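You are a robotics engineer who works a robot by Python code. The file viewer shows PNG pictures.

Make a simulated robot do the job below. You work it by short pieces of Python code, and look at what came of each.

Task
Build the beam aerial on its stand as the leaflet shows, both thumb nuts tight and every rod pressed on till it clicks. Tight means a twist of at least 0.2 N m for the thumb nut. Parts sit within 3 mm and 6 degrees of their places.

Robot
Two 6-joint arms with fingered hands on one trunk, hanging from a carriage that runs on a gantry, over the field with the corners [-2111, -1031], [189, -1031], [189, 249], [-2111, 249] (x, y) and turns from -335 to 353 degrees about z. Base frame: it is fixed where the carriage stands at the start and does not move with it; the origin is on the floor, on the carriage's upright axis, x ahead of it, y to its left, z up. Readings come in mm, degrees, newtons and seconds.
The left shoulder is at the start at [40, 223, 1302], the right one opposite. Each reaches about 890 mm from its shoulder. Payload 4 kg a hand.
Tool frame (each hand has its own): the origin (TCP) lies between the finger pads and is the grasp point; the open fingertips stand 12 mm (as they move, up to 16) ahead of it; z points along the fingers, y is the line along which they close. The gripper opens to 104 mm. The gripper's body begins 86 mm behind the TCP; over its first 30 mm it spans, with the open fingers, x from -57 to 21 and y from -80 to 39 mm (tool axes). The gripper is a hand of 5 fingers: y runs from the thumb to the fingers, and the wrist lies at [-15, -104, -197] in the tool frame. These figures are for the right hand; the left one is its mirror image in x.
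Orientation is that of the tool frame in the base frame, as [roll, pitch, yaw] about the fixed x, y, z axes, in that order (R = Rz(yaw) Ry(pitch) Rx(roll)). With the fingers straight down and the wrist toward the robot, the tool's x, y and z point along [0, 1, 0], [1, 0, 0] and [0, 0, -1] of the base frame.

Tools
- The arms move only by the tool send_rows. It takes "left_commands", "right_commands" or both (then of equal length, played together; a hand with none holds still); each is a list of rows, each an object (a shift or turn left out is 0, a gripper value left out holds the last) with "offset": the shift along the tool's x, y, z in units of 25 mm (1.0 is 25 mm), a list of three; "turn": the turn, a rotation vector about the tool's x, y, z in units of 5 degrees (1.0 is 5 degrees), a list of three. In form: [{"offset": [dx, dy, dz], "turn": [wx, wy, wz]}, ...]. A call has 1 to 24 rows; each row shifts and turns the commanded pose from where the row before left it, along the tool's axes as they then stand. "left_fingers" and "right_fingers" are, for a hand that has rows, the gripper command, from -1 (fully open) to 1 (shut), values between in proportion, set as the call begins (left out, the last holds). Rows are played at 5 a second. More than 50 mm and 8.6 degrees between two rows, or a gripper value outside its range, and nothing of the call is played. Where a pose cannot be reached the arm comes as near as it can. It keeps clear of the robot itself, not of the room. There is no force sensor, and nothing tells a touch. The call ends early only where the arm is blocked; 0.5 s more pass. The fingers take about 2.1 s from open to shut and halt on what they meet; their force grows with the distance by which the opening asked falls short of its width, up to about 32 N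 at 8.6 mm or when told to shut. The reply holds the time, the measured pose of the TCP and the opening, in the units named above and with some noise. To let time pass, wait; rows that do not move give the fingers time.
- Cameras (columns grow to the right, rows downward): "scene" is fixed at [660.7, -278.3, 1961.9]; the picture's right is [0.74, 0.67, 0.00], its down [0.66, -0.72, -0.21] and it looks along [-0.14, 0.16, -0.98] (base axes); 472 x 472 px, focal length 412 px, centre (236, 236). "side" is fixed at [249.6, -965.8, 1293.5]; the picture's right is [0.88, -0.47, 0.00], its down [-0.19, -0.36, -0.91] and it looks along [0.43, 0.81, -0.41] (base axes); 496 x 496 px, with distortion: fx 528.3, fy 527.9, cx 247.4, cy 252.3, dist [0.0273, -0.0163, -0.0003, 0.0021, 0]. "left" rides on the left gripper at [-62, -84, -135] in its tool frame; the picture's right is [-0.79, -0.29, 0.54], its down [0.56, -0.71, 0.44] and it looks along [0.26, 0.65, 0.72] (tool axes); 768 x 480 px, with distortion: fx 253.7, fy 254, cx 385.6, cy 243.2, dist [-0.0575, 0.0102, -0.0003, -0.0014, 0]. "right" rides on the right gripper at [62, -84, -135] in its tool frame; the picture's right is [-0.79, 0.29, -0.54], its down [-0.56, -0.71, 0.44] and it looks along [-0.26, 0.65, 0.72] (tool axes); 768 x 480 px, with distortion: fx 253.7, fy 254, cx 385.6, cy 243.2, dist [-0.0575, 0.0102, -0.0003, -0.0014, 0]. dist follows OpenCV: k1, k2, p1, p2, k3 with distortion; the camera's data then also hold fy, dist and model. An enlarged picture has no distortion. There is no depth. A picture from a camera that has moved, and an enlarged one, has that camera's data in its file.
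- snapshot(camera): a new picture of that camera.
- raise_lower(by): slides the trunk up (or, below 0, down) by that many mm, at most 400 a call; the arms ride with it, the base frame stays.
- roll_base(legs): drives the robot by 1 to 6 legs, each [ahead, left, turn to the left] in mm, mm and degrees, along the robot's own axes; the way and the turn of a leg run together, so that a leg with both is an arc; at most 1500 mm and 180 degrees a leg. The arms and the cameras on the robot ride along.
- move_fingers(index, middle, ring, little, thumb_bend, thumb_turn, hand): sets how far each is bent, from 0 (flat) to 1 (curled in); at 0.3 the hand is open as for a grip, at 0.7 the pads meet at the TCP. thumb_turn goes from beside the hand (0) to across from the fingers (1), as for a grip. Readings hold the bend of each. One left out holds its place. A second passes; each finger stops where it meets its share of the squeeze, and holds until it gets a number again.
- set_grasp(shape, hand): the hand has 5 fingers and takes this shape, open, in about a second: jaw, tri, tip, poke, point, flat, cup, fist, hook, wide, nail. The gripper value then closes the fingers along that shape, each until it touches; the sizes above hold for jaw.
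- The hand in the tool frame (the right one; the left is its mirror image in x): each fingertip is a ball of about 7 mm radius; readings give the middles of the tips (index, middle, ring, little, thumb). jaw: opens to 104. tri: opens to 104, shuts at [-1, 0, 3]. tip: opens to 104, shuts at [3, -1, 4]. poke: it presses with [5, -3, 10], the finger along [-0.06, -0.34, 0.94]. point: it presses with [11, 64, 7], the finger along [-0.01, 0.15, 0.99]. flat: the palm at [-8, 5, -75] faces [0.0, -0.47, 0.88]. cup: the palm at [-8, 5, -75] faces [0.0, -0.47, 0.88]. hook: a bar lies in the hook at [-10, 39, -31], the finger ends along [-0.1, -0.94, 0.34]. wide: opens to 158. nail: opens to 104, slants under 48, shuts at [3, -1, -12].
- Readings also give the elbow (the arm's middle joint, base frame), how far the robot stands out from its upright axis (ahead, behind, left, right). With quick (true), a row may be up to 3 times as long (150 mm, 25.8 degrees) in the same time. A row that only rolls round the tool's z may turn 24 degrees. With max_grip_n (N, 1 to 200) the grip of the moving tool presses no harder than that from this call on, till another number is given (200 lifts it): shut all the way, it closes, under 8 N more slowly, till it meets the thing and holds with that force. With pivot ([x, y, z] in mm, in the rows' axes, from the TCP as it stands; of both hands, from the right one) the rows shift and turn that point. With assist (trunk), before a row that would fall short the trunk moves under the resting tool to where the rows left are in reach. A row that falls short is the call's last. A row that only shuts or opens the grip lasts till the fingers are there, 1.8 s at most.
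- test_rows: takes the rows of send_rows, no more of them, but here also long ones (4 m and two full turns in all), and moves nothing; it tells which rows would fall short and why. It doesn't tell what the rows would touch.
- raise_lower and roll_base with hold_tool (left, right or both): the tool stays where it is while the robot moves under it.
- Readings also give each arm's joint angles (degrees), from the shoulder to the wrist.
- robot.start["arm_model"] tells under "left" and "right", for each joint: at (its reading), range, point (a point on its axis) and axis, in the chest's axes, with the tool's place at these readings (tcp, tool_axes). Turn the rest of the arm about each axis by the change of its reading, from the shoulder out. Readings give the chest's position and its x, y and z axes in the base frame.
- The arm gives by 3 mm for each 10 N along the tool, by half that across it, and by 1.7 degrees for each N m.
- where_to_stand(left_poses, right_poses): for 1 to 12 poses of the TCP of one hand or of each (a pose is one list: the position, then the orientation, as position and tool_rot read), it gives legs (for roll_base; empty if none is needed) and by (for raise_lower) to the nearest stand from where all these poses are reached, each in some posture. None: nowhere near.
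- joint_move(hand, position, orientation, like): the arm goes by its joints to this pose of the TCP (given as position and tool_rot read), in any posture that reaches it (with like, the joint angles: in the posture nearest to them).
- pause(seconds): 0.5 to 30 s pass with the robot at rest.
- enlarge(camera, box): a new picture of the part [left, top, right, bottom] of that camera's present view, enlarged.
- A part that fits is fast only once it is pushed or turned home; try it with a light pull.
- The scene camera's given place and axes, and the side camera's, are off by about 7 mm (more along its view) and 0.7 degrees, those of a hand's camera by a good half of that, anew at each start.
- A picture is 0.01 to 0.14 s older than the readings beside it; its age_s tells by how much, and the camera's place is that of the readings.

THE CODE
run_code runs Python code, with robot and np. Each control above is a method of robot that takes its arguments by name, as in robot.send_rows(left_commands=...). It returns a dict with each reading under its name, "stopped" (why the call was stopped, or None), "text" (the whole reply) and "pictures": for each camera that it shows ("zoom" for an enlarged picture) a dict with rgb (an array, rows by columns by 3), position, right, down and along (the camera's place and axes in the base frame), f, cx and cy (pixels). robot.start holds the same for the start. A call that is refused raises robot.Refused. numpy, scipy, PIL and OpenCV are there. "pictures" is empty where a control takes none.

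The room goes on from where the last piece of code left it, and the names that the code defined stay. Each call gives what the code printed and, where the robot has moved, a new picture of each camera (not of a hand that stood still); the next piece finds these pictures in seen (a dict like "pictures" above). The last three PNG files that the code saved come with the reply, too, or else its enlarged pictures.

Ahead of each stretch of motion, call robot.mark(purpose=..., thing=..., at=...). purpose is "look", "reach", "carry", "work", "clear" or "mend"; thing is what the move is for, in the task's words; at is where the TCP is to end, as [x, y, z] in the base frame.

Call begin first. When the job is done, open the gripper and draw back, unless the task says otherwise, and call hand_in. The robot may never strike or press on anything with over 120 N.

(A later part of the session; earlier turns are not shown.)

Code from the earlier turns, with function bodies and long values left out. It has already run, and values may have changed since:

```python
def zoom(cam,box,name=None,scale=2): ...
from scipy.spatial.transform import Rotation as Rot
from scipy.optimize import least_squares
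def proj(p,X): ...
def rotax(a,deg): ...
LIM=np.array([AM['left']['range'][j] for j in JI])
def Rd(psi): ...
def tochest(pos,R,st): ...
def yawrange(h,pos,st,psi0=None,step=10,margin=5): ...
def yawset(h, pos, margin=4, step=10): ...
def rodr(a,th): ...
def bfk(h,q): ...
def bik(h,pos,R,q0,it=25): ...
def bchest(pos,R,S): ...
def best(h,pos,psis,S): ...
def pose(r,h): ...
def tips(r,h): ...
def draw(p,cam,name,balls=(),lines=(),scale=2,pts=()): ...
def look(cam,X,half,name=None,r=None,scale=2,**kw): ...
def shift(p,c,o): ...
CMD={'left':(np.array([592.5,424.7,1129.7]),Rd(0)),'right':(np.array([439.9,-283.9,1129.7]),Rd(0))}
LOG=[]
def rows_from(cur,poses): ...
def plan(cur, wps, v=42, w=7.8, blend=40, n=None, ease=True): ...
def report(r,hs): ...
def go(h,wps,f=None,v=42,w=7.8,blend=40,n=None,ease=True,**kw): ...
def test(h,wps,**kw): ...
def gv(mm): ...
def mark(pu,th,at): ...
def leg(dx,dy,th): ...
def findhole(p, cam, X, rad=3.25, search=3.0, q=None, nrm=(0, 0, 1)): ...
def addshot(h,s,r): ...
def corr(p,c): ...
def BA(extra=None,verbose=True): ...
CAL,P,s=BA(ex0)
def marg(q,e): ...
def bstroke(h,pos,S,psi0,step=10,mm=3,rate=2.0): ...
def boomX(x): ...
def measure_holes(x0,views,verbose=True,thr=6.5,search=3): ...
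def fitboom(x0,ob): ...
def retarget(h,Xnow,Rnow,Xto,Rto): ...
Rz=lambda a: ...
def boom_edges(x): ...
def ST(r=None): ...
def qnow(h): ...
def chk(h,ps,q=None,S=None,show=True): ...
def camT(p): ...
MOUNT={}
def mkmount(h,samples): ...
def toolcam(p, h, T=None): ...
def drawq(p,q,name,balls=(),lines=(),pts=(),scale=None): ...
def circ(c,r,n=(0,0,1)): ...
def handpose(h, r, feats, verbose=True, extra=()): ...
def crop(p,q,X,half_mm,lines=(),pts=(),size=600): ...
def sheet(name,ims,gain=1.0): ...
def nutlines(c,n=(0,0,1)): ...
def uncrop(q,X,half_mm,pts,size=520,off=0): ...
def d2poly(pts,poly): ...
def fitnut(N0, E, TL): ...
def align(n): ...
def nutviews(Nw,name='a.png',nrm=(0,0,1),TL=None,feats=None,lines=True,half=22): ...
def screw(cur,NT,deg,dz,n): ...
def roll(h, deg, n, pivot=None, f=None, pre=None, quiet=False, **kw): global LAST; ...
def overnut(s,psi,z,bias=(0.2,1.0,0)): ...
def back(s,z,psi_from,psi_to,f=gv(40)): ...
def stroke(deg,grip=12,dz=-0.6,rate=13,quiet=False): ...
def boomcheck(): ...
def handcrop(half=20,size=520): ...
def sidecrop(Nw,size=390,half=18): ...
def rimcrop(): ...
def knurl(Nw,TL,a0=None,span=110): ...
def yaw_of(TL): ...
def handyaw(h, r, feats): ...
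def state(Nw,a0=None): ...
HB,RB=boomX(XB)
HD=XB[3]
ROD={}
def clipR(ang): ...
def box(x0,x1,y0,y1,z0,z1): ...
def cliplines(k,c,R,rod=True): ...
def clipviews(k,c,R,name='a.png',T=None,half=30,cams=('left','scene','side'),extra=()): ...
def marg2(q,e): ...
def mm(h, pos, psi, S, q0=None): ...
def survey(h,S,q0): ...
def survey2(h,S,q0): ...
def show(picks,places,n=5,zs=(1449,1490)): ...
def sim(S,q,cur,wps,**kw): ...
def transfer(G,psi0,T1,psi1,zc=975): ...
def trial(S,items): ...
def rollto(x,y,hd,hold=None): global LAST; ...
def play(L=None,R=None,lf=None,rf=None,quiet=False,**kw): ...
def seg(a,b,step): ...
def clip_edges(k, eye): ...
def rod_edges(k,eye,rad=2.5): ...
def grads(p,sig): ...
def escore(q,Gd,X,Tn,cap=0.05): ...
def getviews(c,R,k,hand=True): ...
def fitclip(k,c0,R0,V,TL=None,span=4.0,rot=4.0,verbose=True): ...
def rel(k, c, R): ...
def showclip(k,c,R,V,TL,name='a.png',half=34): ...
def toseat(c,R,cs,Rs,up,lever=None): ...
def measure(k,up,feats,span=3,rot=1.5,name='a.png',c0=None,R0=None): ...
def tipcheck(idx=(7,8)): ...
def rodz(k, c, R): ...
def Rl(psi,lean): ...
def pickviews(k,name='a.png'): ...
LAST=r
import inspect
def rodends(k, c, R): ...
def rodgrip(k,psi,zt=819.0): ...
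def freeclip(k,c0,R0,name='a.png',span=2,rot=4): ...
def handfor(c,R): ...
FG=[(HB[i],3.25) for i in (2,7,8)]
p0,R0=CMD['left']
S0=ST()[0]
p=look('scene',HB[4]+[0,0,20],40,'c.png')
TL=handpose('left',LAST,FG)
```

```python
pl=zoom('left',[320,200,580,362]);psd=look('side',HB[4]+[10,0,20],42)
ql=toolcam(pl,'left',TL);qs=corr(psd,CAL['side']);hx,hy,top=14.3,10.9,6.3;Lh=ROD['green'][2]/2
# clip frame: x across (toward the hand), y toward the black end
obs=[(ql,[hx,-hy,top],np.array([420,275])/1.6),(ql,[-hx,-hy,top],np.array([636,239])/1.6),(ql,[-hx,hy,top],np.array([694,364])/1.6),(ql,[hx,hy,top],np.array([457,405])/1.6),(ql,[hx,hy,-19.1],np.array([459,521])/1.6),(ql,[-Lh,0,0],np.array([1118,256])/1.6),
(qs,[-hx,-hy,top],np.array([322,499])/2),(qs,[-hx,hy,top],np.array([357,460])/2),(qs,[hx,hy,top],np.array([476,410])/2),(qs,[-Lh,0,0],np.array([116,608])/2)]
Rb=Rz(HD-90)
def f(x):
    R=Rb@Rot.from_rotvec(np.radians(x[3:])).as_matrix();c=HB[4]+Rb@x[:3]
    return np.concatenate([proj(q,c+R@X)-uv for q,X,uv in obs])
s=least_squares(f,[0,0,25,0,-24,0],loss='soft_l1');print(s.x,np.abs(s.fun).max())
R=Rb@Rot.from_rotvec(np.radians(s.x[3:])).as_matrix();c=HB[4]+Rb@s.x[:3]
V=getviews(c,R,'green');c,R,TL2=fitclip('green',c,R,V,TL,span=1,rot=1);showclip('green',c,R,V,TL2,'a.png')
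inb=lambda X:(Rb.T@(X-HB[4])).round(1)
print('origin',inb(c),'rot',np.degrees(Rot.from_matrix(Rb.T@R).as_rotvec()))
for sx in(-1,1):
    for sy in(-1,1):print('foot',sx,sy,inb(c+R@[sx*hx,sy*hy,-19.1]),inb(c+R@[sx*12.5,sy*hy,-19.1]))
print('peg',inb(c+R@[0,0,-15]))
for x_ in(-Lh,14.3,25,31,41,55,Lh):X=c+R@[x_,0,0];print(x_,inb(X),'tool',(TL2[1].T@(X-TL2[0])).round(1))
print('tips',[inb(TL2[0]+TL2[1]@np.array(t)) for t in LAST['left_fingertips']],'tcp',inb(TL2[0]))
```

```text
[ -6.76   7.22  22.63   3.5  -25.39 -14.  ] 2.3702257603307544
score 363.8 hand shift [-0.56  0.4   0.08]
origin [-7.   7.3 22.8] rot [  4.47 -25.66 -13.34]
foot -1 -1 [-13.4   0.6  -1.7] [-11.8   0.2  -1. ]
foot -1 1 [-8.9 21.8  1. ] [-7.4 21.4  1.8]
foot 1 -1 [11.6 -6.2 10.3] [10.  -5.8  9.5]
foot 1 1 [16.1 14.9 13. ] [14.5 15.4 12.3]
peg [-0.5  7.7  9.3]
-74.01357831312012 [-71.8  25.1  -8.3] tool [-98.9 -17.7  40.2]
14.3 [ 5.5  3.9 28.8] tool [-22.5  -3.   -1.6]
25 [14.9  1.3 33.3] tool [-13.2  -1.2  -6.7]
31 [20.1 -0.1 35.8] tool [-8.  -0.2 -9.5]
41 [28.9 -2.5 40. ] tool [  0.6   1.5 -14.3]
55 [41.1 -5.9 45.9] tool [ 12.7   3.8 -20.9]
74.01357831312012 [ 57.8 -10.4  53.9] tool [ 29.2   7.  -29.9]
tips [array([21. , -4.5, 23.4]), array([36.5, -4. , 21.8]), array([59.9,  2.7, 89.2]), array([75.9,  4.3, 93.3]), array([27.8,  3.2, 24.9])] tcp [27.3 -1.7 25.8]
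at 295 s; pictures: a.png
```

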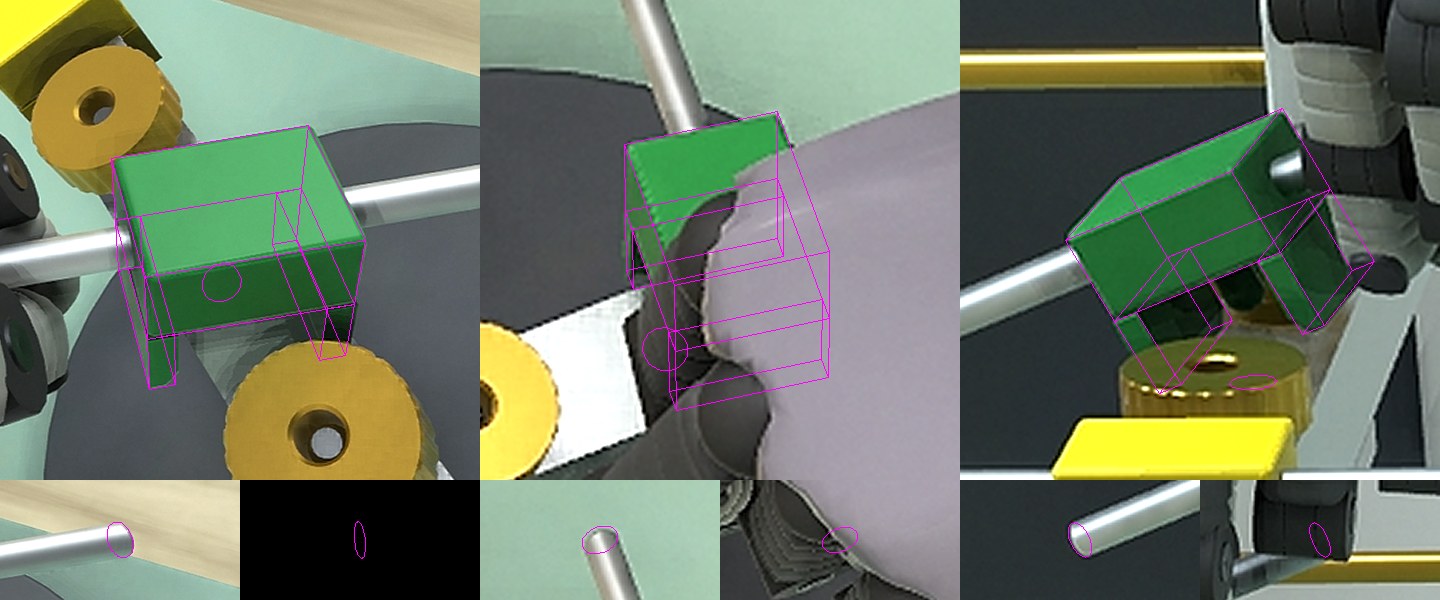

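```python
def state(c,R,span=2,rot=3,name='a.png'):
    TL=handpose('left',LAST,FG,verbose=False);V=getviews(c,R,'green');c,R,TL=fitclip('green',c,R,V,TL,span=span,rot=rot);showclip('green',c,R,V,TL,name)
    e=Rot.from_matrix(Rb.T@R).as_euler('xyz',degrees=True)
    print('origin',inb(c),'roll,tilt,yaw',e.round(1),'peg',inb(c+R@[0,0,-15]))
    print('feet',[inb(c+R@[sx*13.4,sy*hy,-19.1]).tolist() for sx in(-1,1) for sy in(-1,1)])
    print('rod in tool',[(TL[1].T@(c+R@[x_,0,0]-TL[0])).round(1).tolist() for x_ in(25,35,45,74)],'tcp',inb(TL[0]),'hand-cmd',(Rb.T@(TL[0]-CMD['left'][0])).round(1))
    return c,R,TL
Pv=HB[4]+Rb@[-10,15,0];ax=R[:,1].copy();ax[2]=0;ax/=np.linalg.norm(ax);uh=np.cross(ax,[0,0,1.])
V0=c+R@[35,0,0];p0,R0=CMD['left']
def arc(th,bias):
    D=Rot.from_rotvec(ax*np.radians(th)).as_matrix();return D@(V0-Pv)+Pv-V0+uh*bias,D
ps=[(p0+arc(t,b)[0],R0) for t,b in((1.5,0.4),(4,0.8),(7,1.0),(9,1.0))]
print([ (Rb.T@(p[0]-p0)).round(1) for p in ps]);chk('left',[(p0+arc(30,1)[0],R0)])
mark('mend','green rod',ps[-1][0])
r=play(L=ps)
d,D=arc(9,0);c,R,TL=state(Pv+D@(c-Pv),D@R,span=3,rot=5)
```

```text
[array([ 1.3, -0.3, -1. ]), array([ 3.3, -0.7, -2.6]), array([ 5.2, -1.1, -4.7]), array([ 6.3, -1.3, -6.1])]
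left 1 rows; max err 0.0 min margin [80. 67. 55. 90.  9. 49.] min|J6| 106.0 max step 0 end [  14.   44.   57.   74. -106. -123.]
left pos [614.4 166.3 930.4] err [ 0.01 -0.69  0.03] rerr [ 0.   0.  -0.1] gap 0.0 q [   9.   47.   63.   80. -106. -119.]
stopped None t 296.6 chest [150.7, -242.5, 1449.3]
score 64.0 hand shift [ 0.02 -0.08  0.13]
origin [-2.1 10.5 21.7] roll,tilt,yaw [  9.4 -15.8 -15.3] peg [ 2.4 11.8  7.5]
feet [[-11.2, 5.1, -1.8], [-6.4, 26.1, 1.6], [13.7, -1.7, 5.5], [18.5, 19.3, 8.9]]
rod in tool [[-15.0, -5.6, -8.8], [-5.7, -3.9, -12.1], [3.6, -2.3, -15.4], [30.6, 2.5, -24.9]] tcp [34.6 -3.5 19. ] hand-cmd [ 0.4 -1.6 -2. ]
at 298 s; pictures: scene, left, side, a.png
```

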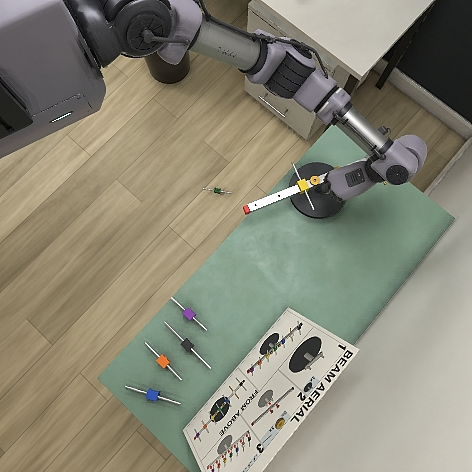

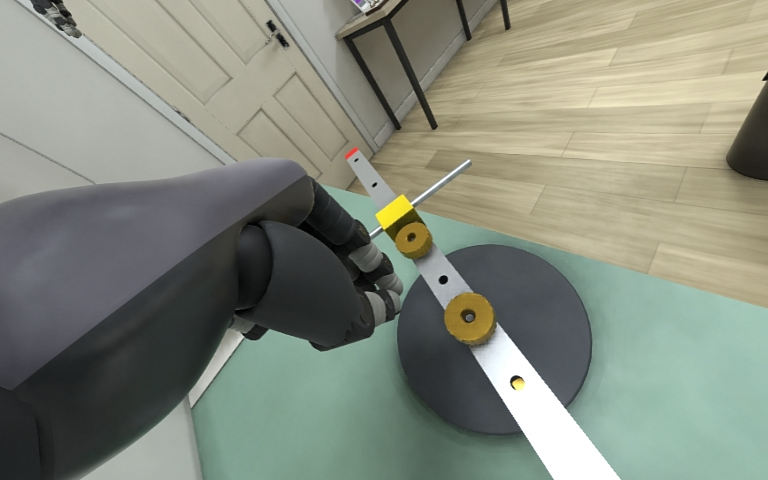

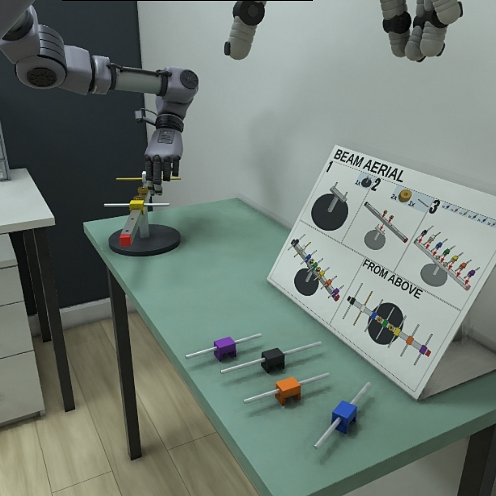

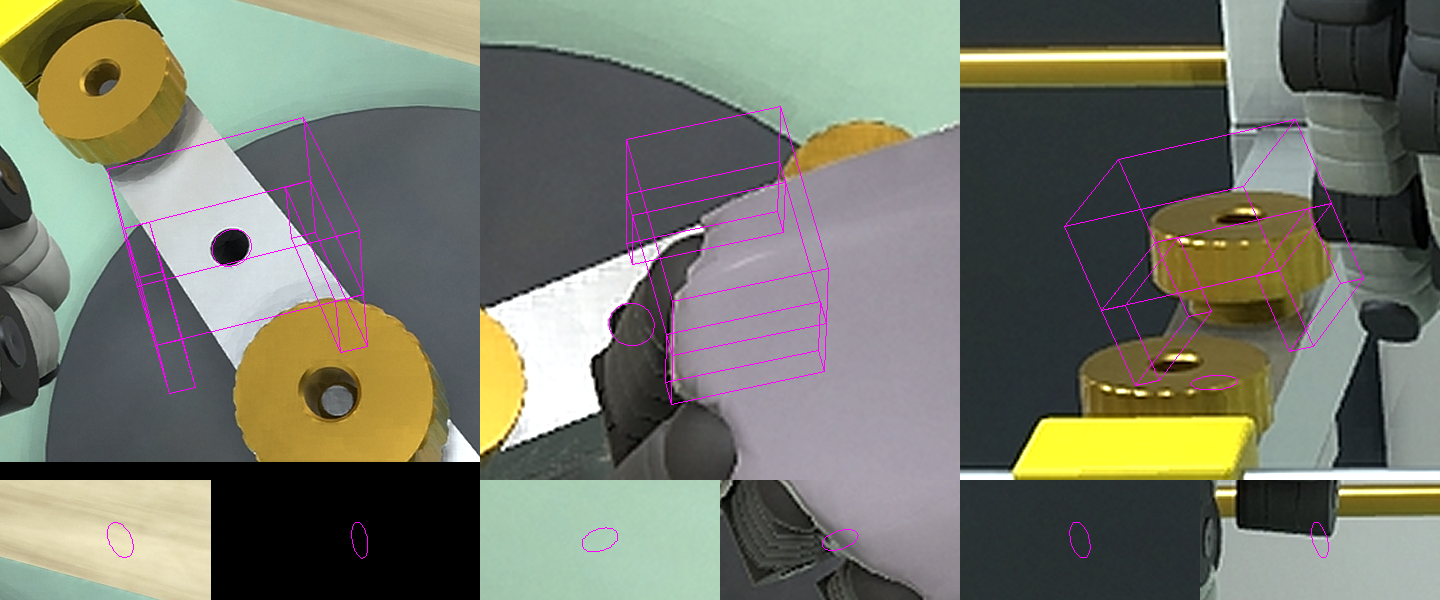

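```python
base=robot.snapshot(camera='scene')['pictures']['scene'];q=corr(base,CAL['scene'])
def ray(q,uv):
    d=q['along']+(uv[0]-q['cx'])/q['f']*q['right']+(uv[1]-q['cy'])/q['f']*q['down'];return d
def onz(q,uv,z):
    d=ray(q,uv);return q['position']+d*(z-q['position'][2])/d[2]
X=onz(q,(217,190),10);print(X)
p=look('scene',X,22,'a.png')
p=look('scene',X,236,'b.png')
pb=robot.snapshot(camera='side')['pictures']['side'];print(proj(corr(pb,CAL['side']),X))
p=look('side',np.array([400,150,300.]),248,'c.png')
```

```text
[158.66 168.08  10.  ]
[ 13.08 549.53]
at 298 s; pictures: a.png, b.png, c.png
```

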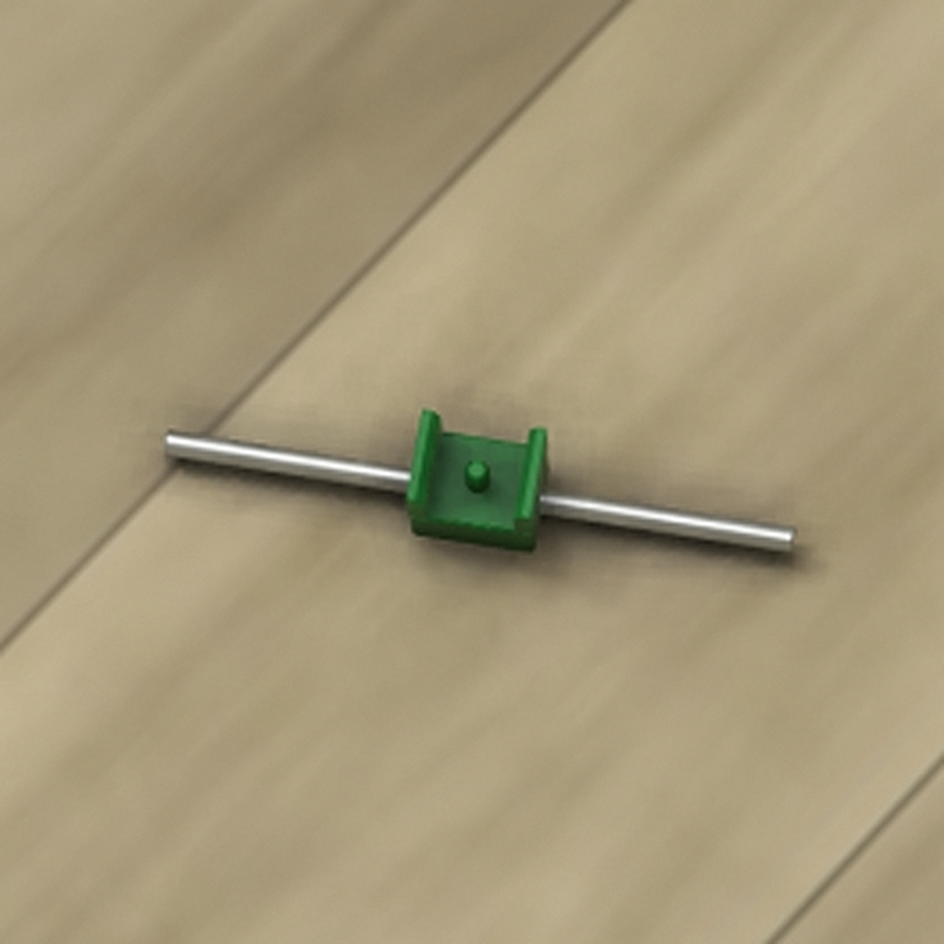

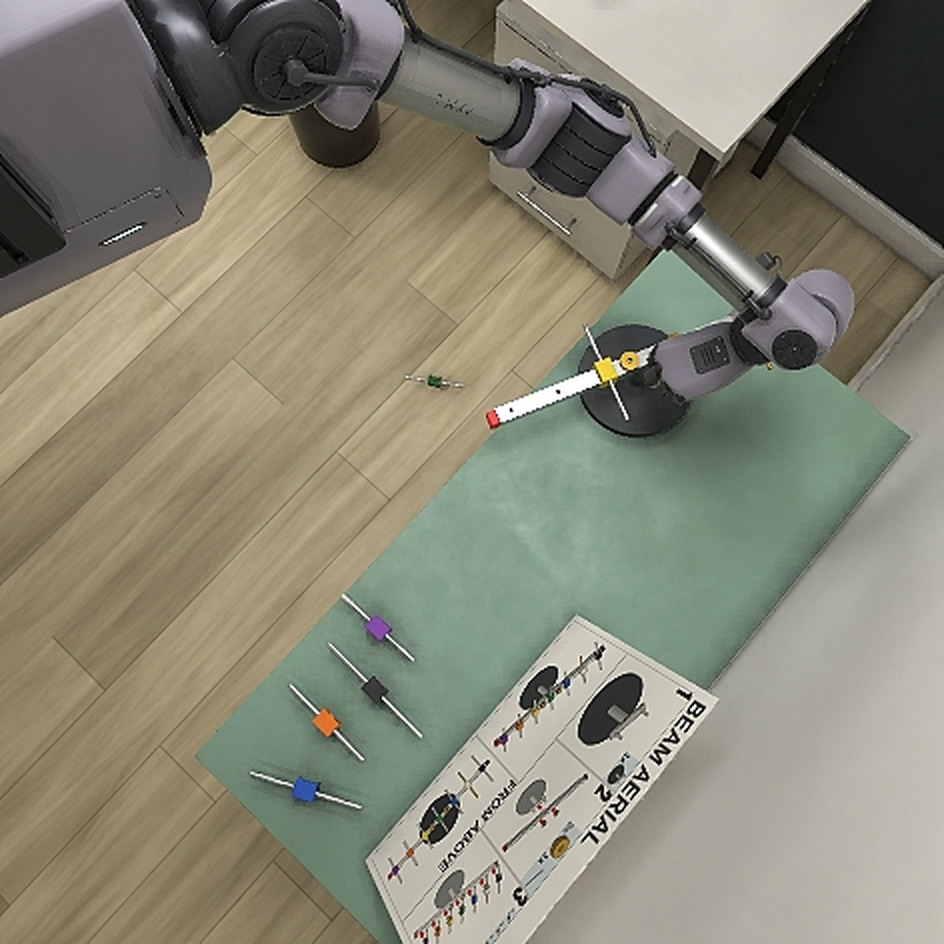

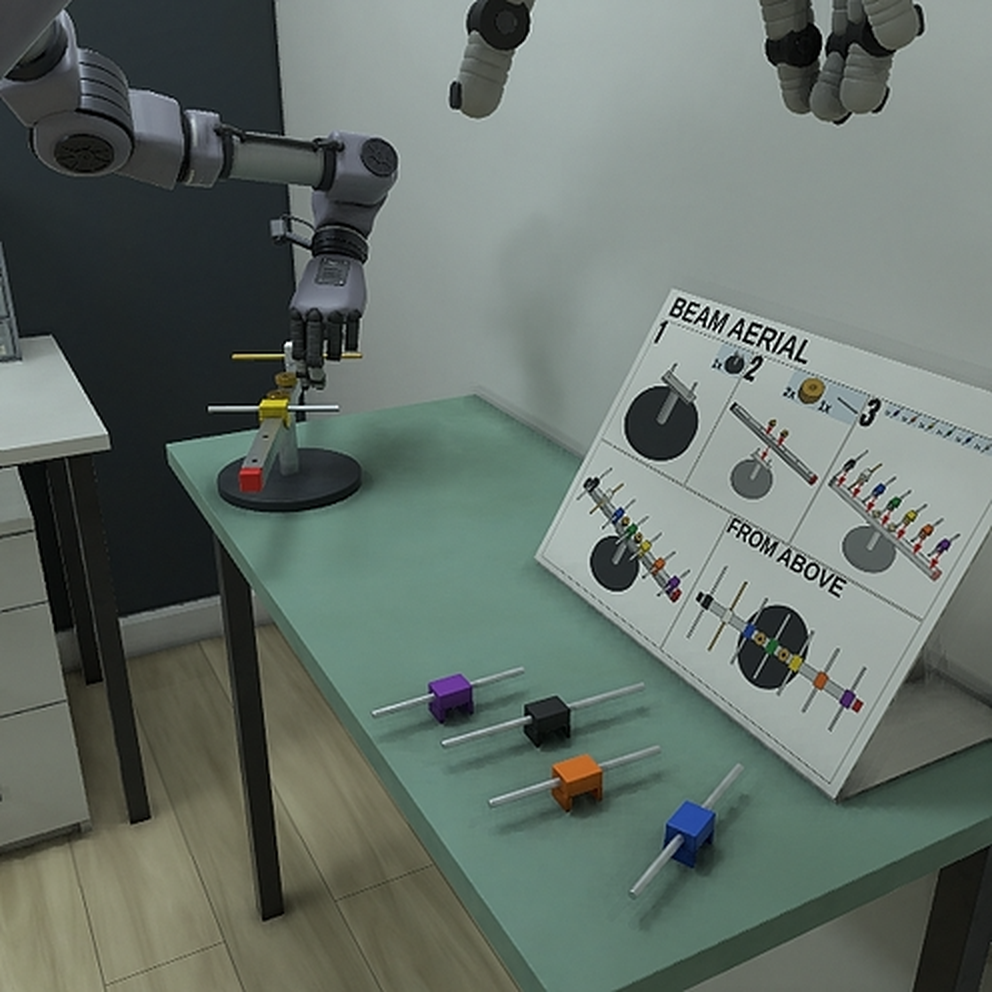

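```python
for n,uv,z in [('table NW',(670,252),799),('table SW',(195,757),799),('table NE',(908,435),799),('desk corner',(718,156),760),('desk back',(500,5),760),('cab1',(490,182),0),('cab2',(615,280),0),('bin',(338,135),0),('desk leg',(757,177),0)]:
    print(n,onz(q,np.array(uv)/2,z).round())
pf=look('scene',X,22);qf=corr(pf,CAL['scene'])
e1=onz(qf,np.array([168,443])/2,6.3);e2=onz(qf,np.array([793,540])/2,6.3);print(e1,e2,np.linalg.norm(e2-e1),np.degrees(np.arctan2(*(e2-e1)[1::-1])),(e1+e2)/2)
print({k:np.round(v,2) for k,v in CAL.items()})
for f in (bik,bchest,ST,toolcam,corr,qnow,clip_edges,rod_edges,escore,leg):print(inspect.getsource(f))
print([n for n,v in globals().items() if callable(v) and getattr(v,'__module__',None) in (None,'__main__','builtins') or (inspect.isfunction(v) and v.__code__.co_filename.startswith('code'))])
print(robot.start['arm_model']['right'])
print(robot.start['text'])
```

```text
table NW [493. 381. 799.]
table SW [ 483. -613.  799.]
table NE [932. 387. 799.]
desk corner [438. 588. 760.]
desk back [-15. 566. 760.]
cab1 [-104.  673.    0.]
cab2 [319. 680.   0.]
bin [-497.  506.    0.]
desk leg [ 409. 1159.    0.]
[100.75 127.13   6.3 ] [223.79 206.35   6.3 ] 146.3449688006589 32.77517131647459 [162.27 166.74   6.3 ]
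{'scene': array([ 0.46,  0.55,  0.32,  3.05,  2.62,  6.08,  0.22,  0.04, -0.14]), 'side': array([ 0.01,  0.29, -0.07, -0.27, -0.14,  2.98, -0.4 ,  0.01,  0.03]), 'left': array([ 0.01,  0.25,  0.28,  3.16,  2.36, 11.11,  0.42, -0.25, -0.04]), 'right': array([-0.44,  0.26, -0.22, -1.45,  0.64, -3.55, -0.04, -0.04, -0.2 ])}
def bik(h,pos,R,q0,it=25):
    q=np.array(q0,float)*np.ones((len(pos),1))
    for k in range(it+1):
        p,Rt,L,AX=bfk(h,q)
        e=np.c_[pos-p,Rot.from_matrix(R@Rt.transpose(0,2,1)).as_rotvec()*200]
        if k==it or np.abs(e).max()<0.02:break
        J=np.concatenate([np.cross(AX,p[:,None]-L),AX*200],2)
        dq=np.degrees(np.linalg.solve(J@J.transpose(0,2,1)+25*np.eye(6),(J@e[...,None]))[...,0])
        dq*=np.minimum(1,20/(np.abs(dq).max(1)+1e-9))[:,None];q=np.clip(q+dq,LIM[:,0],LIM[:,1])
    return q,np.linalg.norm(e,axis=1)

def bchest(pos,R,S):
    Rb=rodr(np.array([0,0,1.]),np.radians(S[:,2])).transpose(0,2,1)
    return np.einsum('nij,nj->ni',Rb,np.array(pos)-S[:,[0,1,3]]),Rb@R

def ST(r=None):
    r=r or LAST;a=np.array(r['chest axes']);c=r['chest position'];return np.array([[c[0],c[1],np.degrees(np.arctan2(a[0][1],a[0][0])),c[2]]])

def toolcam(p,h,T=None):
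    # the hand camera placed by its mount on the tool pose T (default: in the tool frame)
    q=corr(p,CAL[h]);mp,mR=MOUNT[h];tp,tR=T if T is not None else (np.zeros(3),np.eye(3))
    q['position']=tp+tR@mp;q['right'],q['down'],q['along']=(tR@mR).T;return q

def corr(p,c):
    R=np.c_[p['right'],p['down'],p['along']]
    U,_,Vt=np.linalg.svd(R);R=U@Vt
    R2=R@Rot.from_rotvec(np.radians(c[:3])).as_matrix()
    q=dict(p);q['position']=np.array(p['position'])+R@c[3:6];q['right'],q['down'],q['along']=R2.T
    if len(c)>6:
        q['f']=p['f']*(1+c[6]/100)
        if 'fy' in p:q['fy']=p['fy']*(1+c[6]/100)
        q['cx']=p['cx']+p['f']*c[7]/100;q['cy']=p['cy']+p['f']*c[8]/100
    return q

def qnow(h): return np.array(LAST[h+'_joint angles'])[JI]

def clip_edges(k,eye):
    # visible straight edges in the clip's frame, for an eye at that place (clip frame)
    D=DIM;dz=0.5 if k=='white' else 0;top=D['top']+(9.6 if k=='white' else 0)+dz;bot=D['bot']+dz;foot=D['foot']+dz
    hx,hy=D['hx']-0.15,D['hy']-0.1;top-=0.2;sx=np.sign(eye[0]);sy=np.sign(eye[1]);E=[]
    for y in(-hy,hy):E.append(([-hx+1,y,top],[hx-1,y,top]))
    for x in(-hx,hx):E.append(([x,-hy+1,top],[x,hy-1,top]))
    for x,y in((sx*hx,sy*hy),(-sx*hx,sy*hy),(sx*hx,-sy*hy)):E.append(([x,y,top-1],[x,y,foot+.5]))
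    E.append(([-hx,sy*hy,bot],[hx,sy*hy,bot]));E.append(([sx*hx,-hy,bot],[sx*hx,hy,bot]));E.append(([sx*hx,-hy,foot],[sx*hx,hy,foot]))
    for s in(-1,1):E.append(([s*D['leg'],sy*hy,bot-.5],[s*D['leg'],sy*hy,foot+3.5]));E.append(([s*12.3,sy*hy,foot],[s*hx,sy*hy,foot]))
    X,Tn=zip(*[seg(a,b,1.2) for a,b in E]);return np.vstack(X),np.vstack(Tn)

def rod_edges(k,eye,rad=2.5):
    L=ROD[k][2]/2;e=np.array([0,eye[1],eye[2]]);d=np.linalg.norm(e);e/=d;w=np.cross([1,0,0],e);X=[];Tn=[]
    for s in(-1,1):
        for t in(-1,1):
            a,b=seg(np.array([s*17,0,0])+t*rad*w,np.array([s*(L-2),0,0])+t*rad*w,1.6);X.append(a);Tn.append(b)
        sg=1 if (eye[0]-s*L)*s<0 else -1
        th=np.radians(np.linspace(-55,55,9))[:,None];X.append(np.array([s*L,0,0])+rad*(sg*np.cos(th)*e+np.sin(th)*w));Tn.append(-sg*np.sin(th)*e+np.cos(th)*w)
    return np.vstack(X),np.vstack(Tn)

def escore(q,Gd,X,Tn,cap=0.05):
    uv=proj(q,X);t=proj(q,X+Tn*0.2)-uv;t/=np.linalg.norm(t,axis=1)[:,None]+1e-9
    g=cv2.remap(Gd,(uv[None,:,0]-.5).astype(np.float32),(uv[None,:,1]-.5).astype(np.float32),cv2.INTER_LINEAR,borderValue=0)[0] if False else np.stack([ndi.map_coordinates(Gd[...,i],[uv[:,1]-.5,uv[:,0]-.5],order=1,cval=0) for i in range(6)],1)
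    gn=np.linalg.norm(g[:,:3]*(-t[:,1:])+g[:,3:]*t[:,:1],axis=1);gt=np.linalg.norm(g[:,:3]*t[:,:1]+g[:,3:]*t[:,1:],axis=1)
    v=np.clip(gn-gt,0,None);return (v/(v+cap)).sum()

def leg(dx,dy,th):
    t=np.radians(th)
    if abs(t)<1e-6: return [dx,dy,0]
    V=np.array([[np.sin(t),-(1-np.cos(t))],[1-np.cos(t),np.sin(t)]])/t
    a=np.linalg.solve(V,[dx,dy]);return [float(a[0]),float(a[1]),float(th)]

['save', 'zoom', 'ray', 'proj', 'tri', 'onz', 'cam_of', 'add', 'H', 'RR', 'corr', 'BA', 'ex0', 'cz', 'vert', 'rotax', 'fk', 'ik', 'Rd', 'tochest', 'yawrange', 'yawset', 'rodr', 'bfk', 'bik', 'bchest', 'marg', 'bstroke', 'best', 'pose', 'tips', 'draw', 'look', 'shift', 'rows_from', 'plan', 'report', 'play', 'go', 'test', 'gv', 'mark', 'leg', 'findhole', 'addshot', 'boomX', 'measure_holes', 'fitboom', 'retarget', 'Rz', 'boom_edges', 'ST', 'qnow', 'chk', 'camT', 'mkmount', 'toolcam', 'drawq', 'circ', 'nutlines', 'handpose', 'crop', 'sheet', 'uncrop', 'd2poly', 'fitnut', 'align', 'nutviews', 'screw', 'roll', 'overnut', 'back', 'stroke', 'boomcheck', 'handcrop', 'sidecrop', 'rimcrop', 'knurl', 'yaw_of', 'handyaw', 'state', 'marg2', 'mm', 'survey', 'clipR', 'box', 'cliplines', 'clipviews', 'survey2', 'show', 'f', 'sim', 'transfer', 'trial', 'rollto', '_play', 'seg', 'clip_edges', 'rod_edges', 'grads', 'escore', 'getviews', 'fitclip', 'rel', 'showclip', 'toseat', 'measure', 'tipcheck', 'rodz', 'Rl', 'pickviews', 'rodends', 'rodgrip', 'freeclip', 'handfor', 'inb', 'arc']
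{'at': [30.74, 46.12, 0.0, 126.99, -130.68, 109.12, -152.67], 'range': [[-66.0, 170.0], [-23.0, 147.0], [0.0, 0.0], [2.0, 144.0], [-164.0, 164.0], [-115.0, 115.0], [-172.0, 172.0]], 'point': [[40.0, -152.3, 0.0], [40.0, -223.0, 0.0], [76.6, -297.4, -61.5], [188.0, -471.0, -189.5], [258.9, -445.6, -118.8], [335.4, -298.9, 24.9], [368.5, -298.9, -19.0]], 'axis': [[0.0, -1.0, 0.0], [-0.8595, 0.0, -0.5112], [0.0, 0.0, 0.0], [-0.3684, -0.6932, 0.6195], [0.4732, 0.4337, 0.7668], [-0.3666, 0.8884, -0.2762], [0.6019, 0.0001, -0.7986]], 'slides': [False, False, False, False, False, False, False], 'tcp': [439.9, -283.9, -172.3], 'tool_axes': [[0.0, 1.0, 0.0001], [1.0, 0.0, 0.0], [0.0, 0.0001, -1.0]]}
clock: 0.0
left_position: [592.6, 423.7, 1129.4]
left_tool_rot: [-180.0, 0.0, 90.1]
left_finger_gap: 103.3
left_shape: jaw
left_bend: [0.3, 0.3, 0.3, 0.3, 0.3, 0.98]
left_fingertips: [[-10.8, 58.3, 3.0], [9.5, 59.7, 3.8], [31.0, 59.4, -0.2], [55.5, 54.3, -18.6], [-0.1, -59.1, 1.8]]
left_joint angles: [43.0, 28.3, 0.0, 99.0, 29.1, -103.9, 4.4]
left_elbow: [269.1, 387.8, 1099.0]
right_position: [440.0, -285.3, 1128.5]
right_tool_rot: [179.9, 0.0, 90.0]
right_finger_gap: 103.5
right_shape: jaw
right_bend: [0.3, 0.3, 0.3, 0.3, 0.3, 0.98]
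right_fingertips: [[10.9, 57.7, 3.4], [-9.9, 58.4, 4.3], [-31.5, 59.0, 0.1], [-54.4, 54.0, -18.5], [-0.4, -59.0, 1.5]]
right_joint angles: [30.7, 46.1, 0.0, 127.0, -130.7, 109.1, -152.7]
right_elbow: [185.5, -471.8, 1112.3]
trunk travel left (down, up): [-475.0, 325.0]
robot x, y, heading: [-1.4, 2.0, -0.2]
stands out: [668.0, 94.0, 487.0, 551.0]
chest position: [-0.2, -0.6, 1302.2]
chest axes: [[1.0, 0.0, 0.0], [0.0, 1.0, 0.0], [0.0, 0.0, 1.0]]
at 298 s; pictures: 1150_zoom.png
```

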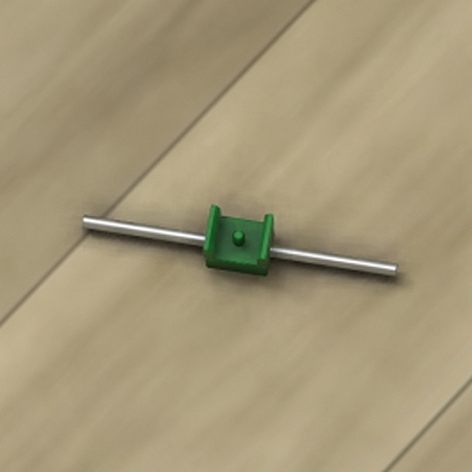

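```python
print(MOUNT['right'],MOUNT['left'])
CF=np.array([162.3,166.7,6.3]);AF=32.8
GF=CF+[0,0,16.3]
rows=[]
for hd in (30,45,60,75,90):
  for psi in (AF,AF+180):
    for br,q0 in (('+',[20,10,50,-130,50,-100]),('+',[20,10,50,130,50,100]),('+',[10,10,50,0,50,0]),('-',[20,10,50,0,-50,0]),('-',[20,10,50,100,-50,-100]),('-',[20,10,50,-100,-50,100])):
        S=np.array([[x,y,hd,835] for x in range(-400,101,25) for y in range(-300,201,25)],float)
        P,Rr=bchest(GF,Rd(psi),S);qq,e=bik('right',P,Rr,q0,60)
        m=np.minimum(qq-LIM[:,0],LIM[:,1]-qq).min(1);m=np.minimum(m,np.abs(qq[:,4])-5);m=np.minimum(m,qq[:,1]+20);m[e>0.5]=-99;m[np.sign(qq[:,4])!=(1 if br=='+' else -1)]=-99
        i=np.argmax(m)
        if m[i]>5:print(hd,round(psi),br,S[i],round(m[i]),qq[i].round())
```

```text
(array([  65.49,  -87.43, -136.74]), array([[-0.79, -0.56, -0.26],
       [ 0.29, -0.71,  0.64],
       [-0.55,  0.43,  0.72]])) (array([ -58.1 ,  -78.45, -126.57]), array([[-0.79,  0.56,  0.25],
       [-0.29, -0.7 ,  0.65],
       [ 0.54,  0.43,  0.72]]))
30 33 - [-75.  50.  30. 835.] 6 [   0.  -12.   18. -158.  -21.  150.]
30 33 - [-75.  50.  30. 835.] 6 [   0.  -12.   18. -158.  -21.  150.]
45 33 + [-150.    0.   45.  835.] 10 [   3.  -10.   41.  111.   16. -107.]
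45 33 - [-50. 125.  45. 835.] 14 [ -19.   -6.   39. -147.  -19.  153.]
45 33 - [-50. 125.  45. 835.] 14 [ -19.   -6.   39. -147.  -19.  153.]
45 213 - [-50. 175.  45. 835.] 9 [   6.  -11.   26.   -1.  -68. -162.]
45 213 - [-50. 175.  45. 835.] 9 [   6.  -11.   26.   -1.  -68. -162.]
60 33 + [-175.  -25.   60.  835.] 17 [  -0.   -3.   47.  123.   22. -104.]
60 33 - [-100.  100.   60.  835.] 17 [ -18.   -3.   39. -127.  -22.  149.]
60 33 - [-225.    0.   60.  835.] 11 [   4.    3.   21. -124.  -16.  148.]
60 33 - [-100.  100.   60.  835.] 17 [ -18.   -3.   39. -127.  -22.  149.]
60 213 + [-150.  200.   60.  835.] 14 [   4.   14.   20. -150.   65.   -0.]
60 213 + [-150.  200.   60.  835.] 14 [   4.   14.   20. -150.   65.   -0.]
60 213 - [-75. 125.  60. 835.] 14 [   5.   -6.   32.   12.  -70. -158.]
60 213 - [-75. 125.  60. 835.] 14 [   5.   -6.   32.   12.  -70. -158.]
75 33 + [-175.  -25.   75.  835.] 23 [ -9.   3.  56. 129.  28. -94.]
75 33 - [-150.   25.   75.  835.] 20 [ -14.   -0.   37. -105.  -25.  142.]
75 33 - [-175.  -50.   75.  835.] 19 [  -2.    0.   26. -102.  -24.  139.]
75 33 - [-150.   25.   75.  835.] 20 [ -14.   -0.   37. -105.  -25.  142.]
75 213 + [-125.  200.   75.  835.] 29 [ -11.   16.   33. -135.   63.    5.]
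75 213 + [-125.  200.   75.  835.] 29 [ -11.   16.   33. -135.   63.    5.]
75 213 - [-75. 125.  75. 835.] 20 [  -7.   -0.   48.   25.  -72. -152.]
75 213 - [-75. 125.  75. 835.] 20 [  -7.   -0.   48.   25.  -72. -152.]
90 33 + [-175.  -50.   90.  835.] 28 [-14.   8.  59. 133.  34. -82.]
90 33 - [-175.  -75.   90.  835.] 23 [ -8.   3.  31. -87. -28. 139.]
90 33 - [-175.  -75.   90.  835.] 23 [ -8.   3.  31. -87. -28. 139.]
90 33 - [-175.  -75.   90.  835.] 23 [ -8.   3.  31. -87. -28. 139.]
90 213 + [-100.  200.   90.  835.] 33 [ -22.   15.   35. -120.   55.    6.]
90 213 + [-100.  200.   90.  835.] 33 [ -22.   15.   35. -120.   55.    6.]
90 213 - [-100.   50.   90.  835.] 25 [  -6.    7.   46.   40.  -70. -147.]
90 213 - [-100.   50.   90.  835.] 25 [  -6.    7.   46.   40.  -70. -147.]
at 298 s; pictures: none, as the robot has not moved
```

```python
SI=np.array([[150,-243,-19,1449.]])
XH=np.array([590,-260,1060.])
cand=[]
for az in range(20,161,20):
  for el in (-15,0,15,30,45,60):
    n=np.array([np.cos(np.radians(el))*np.cos(np.radians(az-19)),np.cos(np.radians(el))*np.sin(np.radians(az-19)),np.sin(np.radians(el))])
    a0=np.cross(n,[0,0,1.]);a0/=np.linalg.norm(a0);b0=np.cross(n,a0)
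    for ro in range(0,360,20):
        u=a0*np.cos(np.radians(ro))+b0*np.sin(np.radians(ro))
        RR_=np.c_[np.cross(u,n),u,n]
        for s in(1,-1):
            RL_=np.c_[s*u,np.cross(-n,s*u),-n];cand.append((az,el,ro,s,RR_,RL_,n))
N=len(cand);S=np.repeat(SI,N,0)
PR=np.array([XH-c_[6]*16 for c_ in cand]);PL=np.array([XH+c_[6]*6 for c_ in cand])
def solve(h,P,Rm,q0):
    Rb_=Rz(-SI[0,2]);qq,e=bik(h,(P-SI[0,[0,1,3]])@Rb_.T,Rb_@Rm,q0,70)
    m=np.minimum(qq-LIM[:,0],LIM[:,1]-qq).min(1);m=np.minimum(m,np.abs(qq[:,4])-5);m=np.minimum(m,qq[:,1]+15);m[e>0.5]=-99;return qq,m
RLs=np.array([c_[5] for c_ in cand]);RRs=np.array([c_[4] for c_ in cand])
qL,mL=solve('left',PL,RLs,[0,40,90,20,-70,0])
qLins={'HD':chk('left',[(HB[4]+[0,0,20],Rd(HD))],q=np.array([-29,42,100,0,-73,104.]),S=SI)[0][0],'HD-180':chk('left',[(HB[4]+[0,0,20],Rd(HD-180))],q=np.array([7,48,66,82,-105,-118.]),S=SI)[0][0]}
out=[]
for nm,qf in (('A',[-14,8,59,133,34,-82]),('B',[-8,3,31,-87,-28,139]),('C',[-22,15,35,-120,55,6]),('D',[-6,7,46,40,-70,-147])):
    q0=np.array(qf,float);q0[:3]=[10,30,100];qR,mR=solve('right',PR,RRs,q0)
    for i in range(N):
        if mL[i]>15 and mR[i]>15 and qL[i,4]<0 and np.sign(qR[i,4])==np.sign(qf[4]):
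            dl=min((np.abs(qL[i]-v).max(),k_) for k_,v in qLins.items());dr=np.abs(qR[i]-qf)[3:].max()
            out.append((dl[0]+dr,nm,cand[i][:4],dl[1],round(dl[0]),round(dr),round(mL[i]),round(mR[i]),qL[i].round(),qR[i].round()))
out.sort(key=lambda o:o[0])
for nm in 'ABCD':
    for o in [o for o in out if o[1]==nm][:5]:print(*o[1:])
```

```text
left 1 rows; max err 0.0 min margin [ 38.  60.  37. 160.  35.  70.] min|J6| 80.0 max step 0 end [-28.  37. 107.  -4. -80. 102.]
left 1 rows; max err 0.0 min margin [56. 81. 67. 69. 28. 58.] min|J6| 87.0 max step 0 end [ -10.   58.   77.   95.  -87. -114.]
at 298 s; pictures: none, as the robot has not moved
```

```python
print('left ok',(mL>10).sum(),'of',N)
def solveall(h,P,Rm,seeds):
    res=[solve(h,P,Rm,s_) for s_ in seeds];return np.stack([r_[0] for r_ in res]),np.stack([r_[1] for r_ in res])
seeds=[[10,40,100,a_,b_,c_] for a_ in(-100,0,100) for b_ in(-60,60) for c_ in(-90,90)]
RES={}
for XH in ([590,-260,1060.],[590,-330,1150.],[620,-400,1250.]):
    XH=np.array(XH)
    PR=np.array([XH-c_[6]*16 for c_ in cand]);PL=np.array([XH+c_[6]*6 for c_ in cand])
    qL,mL=solveall('left',PL,RLs,[s_ for s_ in seeds if s_[4]<0]);qR,mR=solveall('right',PR,RRs,seeds)
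    RES[tuple(XH)]=(qL,mL,qR,mR)
    m=np.minimum(mL.max(0),mR.max(0));print(XH,(mL.max(0)>10).sum(),(mR.max(0)>10).sum(),(m>10).sum())
    for i in np.argsort(-m)[:10]:print('  ',cand[i][:4],round(m[i]),qL[mL[:,i].argmax(),i].round(),qR[mR[:,i].argmax(),i].round())
```

```text
left ok 460 of 1728
[ 590. -260. 1060.] 546 0 0
   (100, 0, 280, -1) 5 [-18.  16. 114.  89. -38.  24.] [  27.  -10.   36.  116. -100. -102.]
   (100, 30, 120, 1) 5 [ -11.   24.  115. -133.   58. -117.] [  28.  -10.   32. -112.  104.  -96.]
   (120, 30, 80, 1) 5 [ -24.   15.  112. -122.   22. -163.] [  30.  -10.   28. -113.   98. -131.]
   (120, 30, 80, -1) 5 [   7.   15.  111.   83. -108. -146.] [  30.  -10.   28. -113.   98. -131.]
   (100, 30, 100, 1) 5 [ -15.   23.  110. -119.   43. -148.] [  18.  -10.   48. -110.   95. -105.]
   (120, 15, 60, 1) 4 [-24.  14. 116. 111. -23. -40.] [  19.  -11.   55. -118.   90. -137.]
   (80, 0, 240, -1) 4 [  2.  19.  79. 130. -74. -39.] [  19.  -11.   55.  109. -102. -137.]
   (120, 30, 60, 1) 4 [-23.   8. 104. -81.  26. 134.] [  23.  -11.   37. -105.   91. -145.]
   (120, 15, 80, 1) 4 [-25.   3. 101. -72.  24. 143.] [  25.  -11.   50. -125.   99. -120.]
   (120, 15, 80, -1) 4 [   4.   20.  106.   95.  -98. -162.] [  25.  -11.   50. -125.   99. -120.]
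[ 590. -330. 1150.] 484 46 23
   (100, 15, 80, 1) 11 [-12.  -3. 129.  57. -55.  22.] [  14.   -4.   84. -115.   96.  -94.]
   (80, 0, 240, -1) 11 [  1.  12. 100. 117. -63. -21.] [  15.   -4.   80.  119.  -96. -117.]
   (80, 0, 220, -1) 11 [  7.  11.  88. 129. -74. -46.] [  19.   -4.   80.  112. -104. -130.]
   (120, 0, 40, -1) 11 [   6.   13.  102. -104.   92.  -24.] [  18.   -4.   81. -117.   93. -138.]
   (120, 0, 40, 1) 11 [-15.   6. 110. 135. -38. -74.] [  18.   -4.   81. -117.   93. -138.]
   (80, 0, 260, -1) 11 [ -2.  11. 110.  98. -59.   9.] [  10.   -4.   83.  122.  -86. -102.]
   (100, 15, 60, 1) 11 [-11.   5. 123.  81. -47.  -7.] [   8.   -4.   88. -113.   84. -112.]
   (100, 0, 280, -1) 11 [-14.  -3. 127.  59. -53.  43.] [ 17.  -4.  71. 122. -92. -78.]
   (100, -15, 280, -1) 11 [-14.   1. 120.  84. -43.  33.] [ 16.  -4.  86. 107. -89. -67.]
   (120, 0, 20, 1) 10 [-10.   9. 102. 142. -52. -94.] [  14.   -5.   79. -107.   85. -160.]
[ 620. -400. 1250.] 330 406 123
   (120, -15, 20, -1) 18 [  13.    3.  107. -113.   85.  -35.] [  30.    3.   85. -112.   94. -147.]
   (80, 0, 40, 1) 17 [ 15.   2.  98. 114. -66. -30.] [  10.    2.  116. -131.   74.  -96.]
   (60, 0, 240, -1) 17 [ 24.   2.  90. 107. -80.  -3.] [  10.    3.  105.  120.  -69. -109.]
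   (60, 15, 220, -1) 17 [ 30.   2.  85. 107. -90. -24.] [  15.    3.   93.  128.  -83. -138.]
   (120, 0, 320, 1) 17 [  13.    4.  103.  118.  -74. -115.] [ 26.   2.  83. 114. -83. -16.]
   (120, -15, 320, 1) 17 [  15.    2.   91.  132.  -81. -133.] [ 29.   2.  90. 102. -87. -13.]
   (120, 0, 340, 1) 17 [   8.    2.  105.  121.  -64. -103.] [ 23.   2.  93. 100. -80.   9.]
   (100, -15, 0, -1) 17 [  19.    4.   98. -110.   91.  -61.] [  16.    4.  100. -110.   71. -155.]
   (60, 0, 220, -1) 17 [ 28.   2.  78. 119. -87. -28.] [  14.    5.  105.  115.  -78. -120.]
   (120, -15, 300, 1) 17 [  17.    4.   94.  124.  -85. -143.] [ 34.   2.  77. 112. -94. -36.]
at 298 s; pictures: none, as the robot has not moved
```

```python
def hoframe(az,el,ro,s=1):
    n=np.array([np.cos(np.radians(el))*np.cos(np.radians(az)),np.cos(np.radians(el))*np.sin(np.radians(az)),np.sin(np.radians(el))])
    a0=np.cross(n,[0,0,1.]);a0/=np.linalg.norm(a0);b0=np.cross(n,a0);u=a0*np.cos(np.radians(ro))+b0*np.sin(np.radians(ro))
    return np.c_[s*u,np.cross(-n,s*u),-n],np.c_[np.cross(u,n),u,n],n
def ikc(h,p,R,q0):
    qq,e=bik(h,np.array([p],float),np.array([R]),q0,80);return qq[0].round(),round(e[0],1)
for az,el,ro in((80,0,40),(80,0,55),(85,10,45),(90,0,45),(90,15,50),(80,15,45)):
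  for X_ in([470,0,-200],[430,0,-200],[470,0,-150]):
    RL_,RR_,n=hoframe(az,el,ro);X_=np.array(X_,float)
    print(az,el,ro,X_,ikc('left',X_+6*n,RL_,[15,2,98,114,-66,-30]),ikc('right',X_-16*n,RR_,[10,2,116,-131,74,-96]))
print('floor')
for S_ in ([-100,200,90,835],[-75,150,105,835],[-50,150,105,835],[-50,100,120,835],[-80,170,95,835],[-60,170,95,835]):
    S=np.array([S_],float)
    print(S_,[ikc('right',*[v[0] for v in bchest(GF+[0,0,z],Rd(AF+180),S)],[-22,15,35,-120,55,6]) for z in(0,90)])
print('insert')
for S_ in ([130,-180,-5,1420],[130,-180,-5,1449],[150,-200,-10,1449],[120,-150,-10,1449],[100,-150,-10,1420]):
    S=np.array([S_],float)
    print(S_,[ikc('left',*[v[0] for v in bchest(HB[4]+[0,0,8]+Rd(HD-180)[:,0]*d,Rd(HD-180),S)],[-10,58,77,95,-87,-114]) for d in(0,32)])
```

```text
80 0 40 [ 470.    0. -200.] (array([ 10.,   2., 103., 113., -66., -28.]), np.float64(0.0)) (array([   6.,    4.,  120., -130.,   74.,  -94.]), np.float64(0.0))
80 0 40 [ 430.    0. -200.] (array([  4.,   2., 111., 112., -65., -27.]), np.float64(0.0)) (array([   0.,    5.,  128., -130.,   74.,  -93.]), np.float64(0.0))
80 0 40 [ 470.    0. -150.] (array([ 12.,   1., 110., 108., -63., -19.]), np.float64(0.0)) (array([  13.,    5.,  124., -131.,   81.,  -86.]), np.float64(0.0))
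80 0 55 [ 470.    0. -200.] (array([  7.,   0., 111.,  99., -62.,  -7.]), np.float64(0.0)) (array([  11.,    4.,  119., -129.,   85.,  -80.]), np.float64(0.0))
80 0 55 [ 430.    0. -200.] (array([  1.,  -0., 119.,  98., -62.,  -6.]), np.float64(0.0)) (array([   6.,    5.,  126., -129.,   86.,  -78.]), np.float64(0.0))
80 0 55 [ 470.    0. -150.] (array([ 10.,  -1., 117.,  93., -62.,   3.]), np.float64(0.0)) (array([  18.,    5.,  122., -129.,   92.,  -72.]), np.float64(0.0))
85 10 45 [ 470.    0. -200.] (array([  8.,  -0., 115.,  93., -64., -15.]), np.float64(0.0)) (array([   6.,    5.,  112., -116.,   70.,  -98.]), np.float64(0.0))
85 10 45 [ 430.    0. -200.] (array([  1.,  -0., 123.,  92., -64., -13.]), np.float64(0.0)) (array([  -0.,    6.,  119., -116.,   70.,  -97.]), np.float64(0.0))
85 10 45 [ 470.    0. -150.] (array([ 11.,  -1., 121.,  88., -64.,  -5.]), np.float64(0.0)) (array([  11.,    6.,  116., -118.,   75.,  -89.]), np.float64(0.0))
90 0 45 [ 470.    0. -200.] (array([  3.,  -1., 113., 102., -56., -22.]), np.float64(0.0)) (array([  13.,    6.,  112., -121.,   82.,  -97.]), np.float64(0.0))
90 0 45 [ 430.    0. -200.] (array([ -3.,  -2., 121., 101., -56., -22.]), np.float64(0.0)) (array([   7.,    7.,  120., -121.,   82.,  -95.]), np.float64(0.0))
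90 0 45 [ 470.    0. -150.] (array([  5.,  -3., 120.,  94., -55., -11.]), np.float64(0.0)) (array([  19.,    7.,  115., -121.,   87.,  -89.]), np.float64(0.0))
90 15 50 [ 470.    0. -200.] (array([  5.,  -5., 123.,  76., -65.,  -4.]), np.float64(0.0)) (array([   8.,    5.,  105., -108.,   74., -100.]), np.float64(0.0))
90 15 50 [ 430.    0. -200.] (array([ -1.,  -6., 130.,  76., -66.,  -3.]), np.float64(0.0)) (array([   2.,    6.,  113., -108.,   73.,  -98.]), np.float64(0.0))
90 15 50 [ 470.    0. -150.] (array([  9.,  -7., 128.,  71., -68.,   5.]), np.float64(0.0)) (array([  13.,    6.,  110., -109.,   77.,  -91.]), np.float64(0.0))
80 15 45 [ 470.    0. -200.] (array([ 12.,   1., 113.,  92., -70., -12.]), np.float64(0.0)) (array([   1.,    2.,  113., -116.,   63.,  -99.]), np.float64(0.0))
80 15 45 [ 430.    0. -200.] (array([  5.,   1., 121.,  91., -70., -11.]), np.float64(0.0)) (array([  -5.,    3.,  120., -116.,   63.,  -98.]), np.float64(0.0))
80 15 45 [ 470.    0. -150.] (array([ 15.,   0., 119.,  88., -70.,  -3.]), np.float64(0.0)) (array([   6.,    4.,  118., -119.,   68.,  -89.]), np.float64(0.0))
floor
[-100, 200, 90, 835] [(array([ -22.,   15.,   35., -120.,   55.,    6.]), np.float64(0.0)), (array([ -39.,   21.,   71., -122.,   64.,   25.]), np.float64(0.0))]
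[-75, 150, 105, 835] [(array([ -26.,   12.,   35., -107.,   50.,    8.]), np.float64(0.0)), (array([ -43.,   18.,   70., -114.,   56.,   30.]), np.float64(0.0))]
[-50, 150, 105, 835] [(array([ -26.,   10.,   37., -111.,   49.,   11.]), np.float64(0.0)), (array([ -43.,   15.,   72., -117.,   57.,   33.]), np.float64(0.0))]
[-50, 100, 120, 835] [(array([-28.,  10.,  33., -93.,  46.,   8.]), np.float64(0.0)), (array([ -46.,   15.,   69., -103.,   49.,   32.]), np.float64(0.0))]
[-80, 170, 95, 835] [(array([ -23.,   13.,   36., -118.,   54.,   10.]), np.float64(0.0)), (array([ -39.,   19.,   72., -121.,   63.,   29.]), np.float64(0.0))]
[-60, 170, 95, 835] [(array([ -23.,   12.,   38., -120.,   53.,   12.]), np.float64(0.0)), (array([ -39.,   16.,   73., -124.,   63.,   31.]), np.float64(0.0))]
insert
[130, -180, -5, 1420] [(array([  20.,   29.,   74.,   62., -111., -110.]), np.float64(0.0)), (array([  26.,   25.,   67.,   56., -111., -112.]), np.float64(0.0))]
[130, -180, -5, 1449] [(array([  21.,   27.,   68.,   58., -108., -115.]), np.float64(0.0)), (array([  28.,   23.,   59.,   53., -108., -117.]), np.float64(0.0))]
[150, -200, -10, 1449] [(array([   9.,   38.,   76.,   72., -102., -111.]), np.float64(0.0)), (array([  16.,   34.,   70.,   66., -105., -113.]), np.float64(0.0))]
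[120, -150, -10, 1449] [(array([  15.,   31.,   75.,   64., -105., -108.]), np.float64(0.0)), (array([  21.,   27.,   67.,   59., -106., -111.]), np.float64(0.0))]
[100, -150, -10, 1420] [(array([  18.,   31.,   75.,   65., -108., -106.]), np.float64(0.0)), (array([  25.,   27.,   67.,   59., -109., -109.]), np.float64(0.0))]
at 298 s; pictures: none, as the robot has not moved
```

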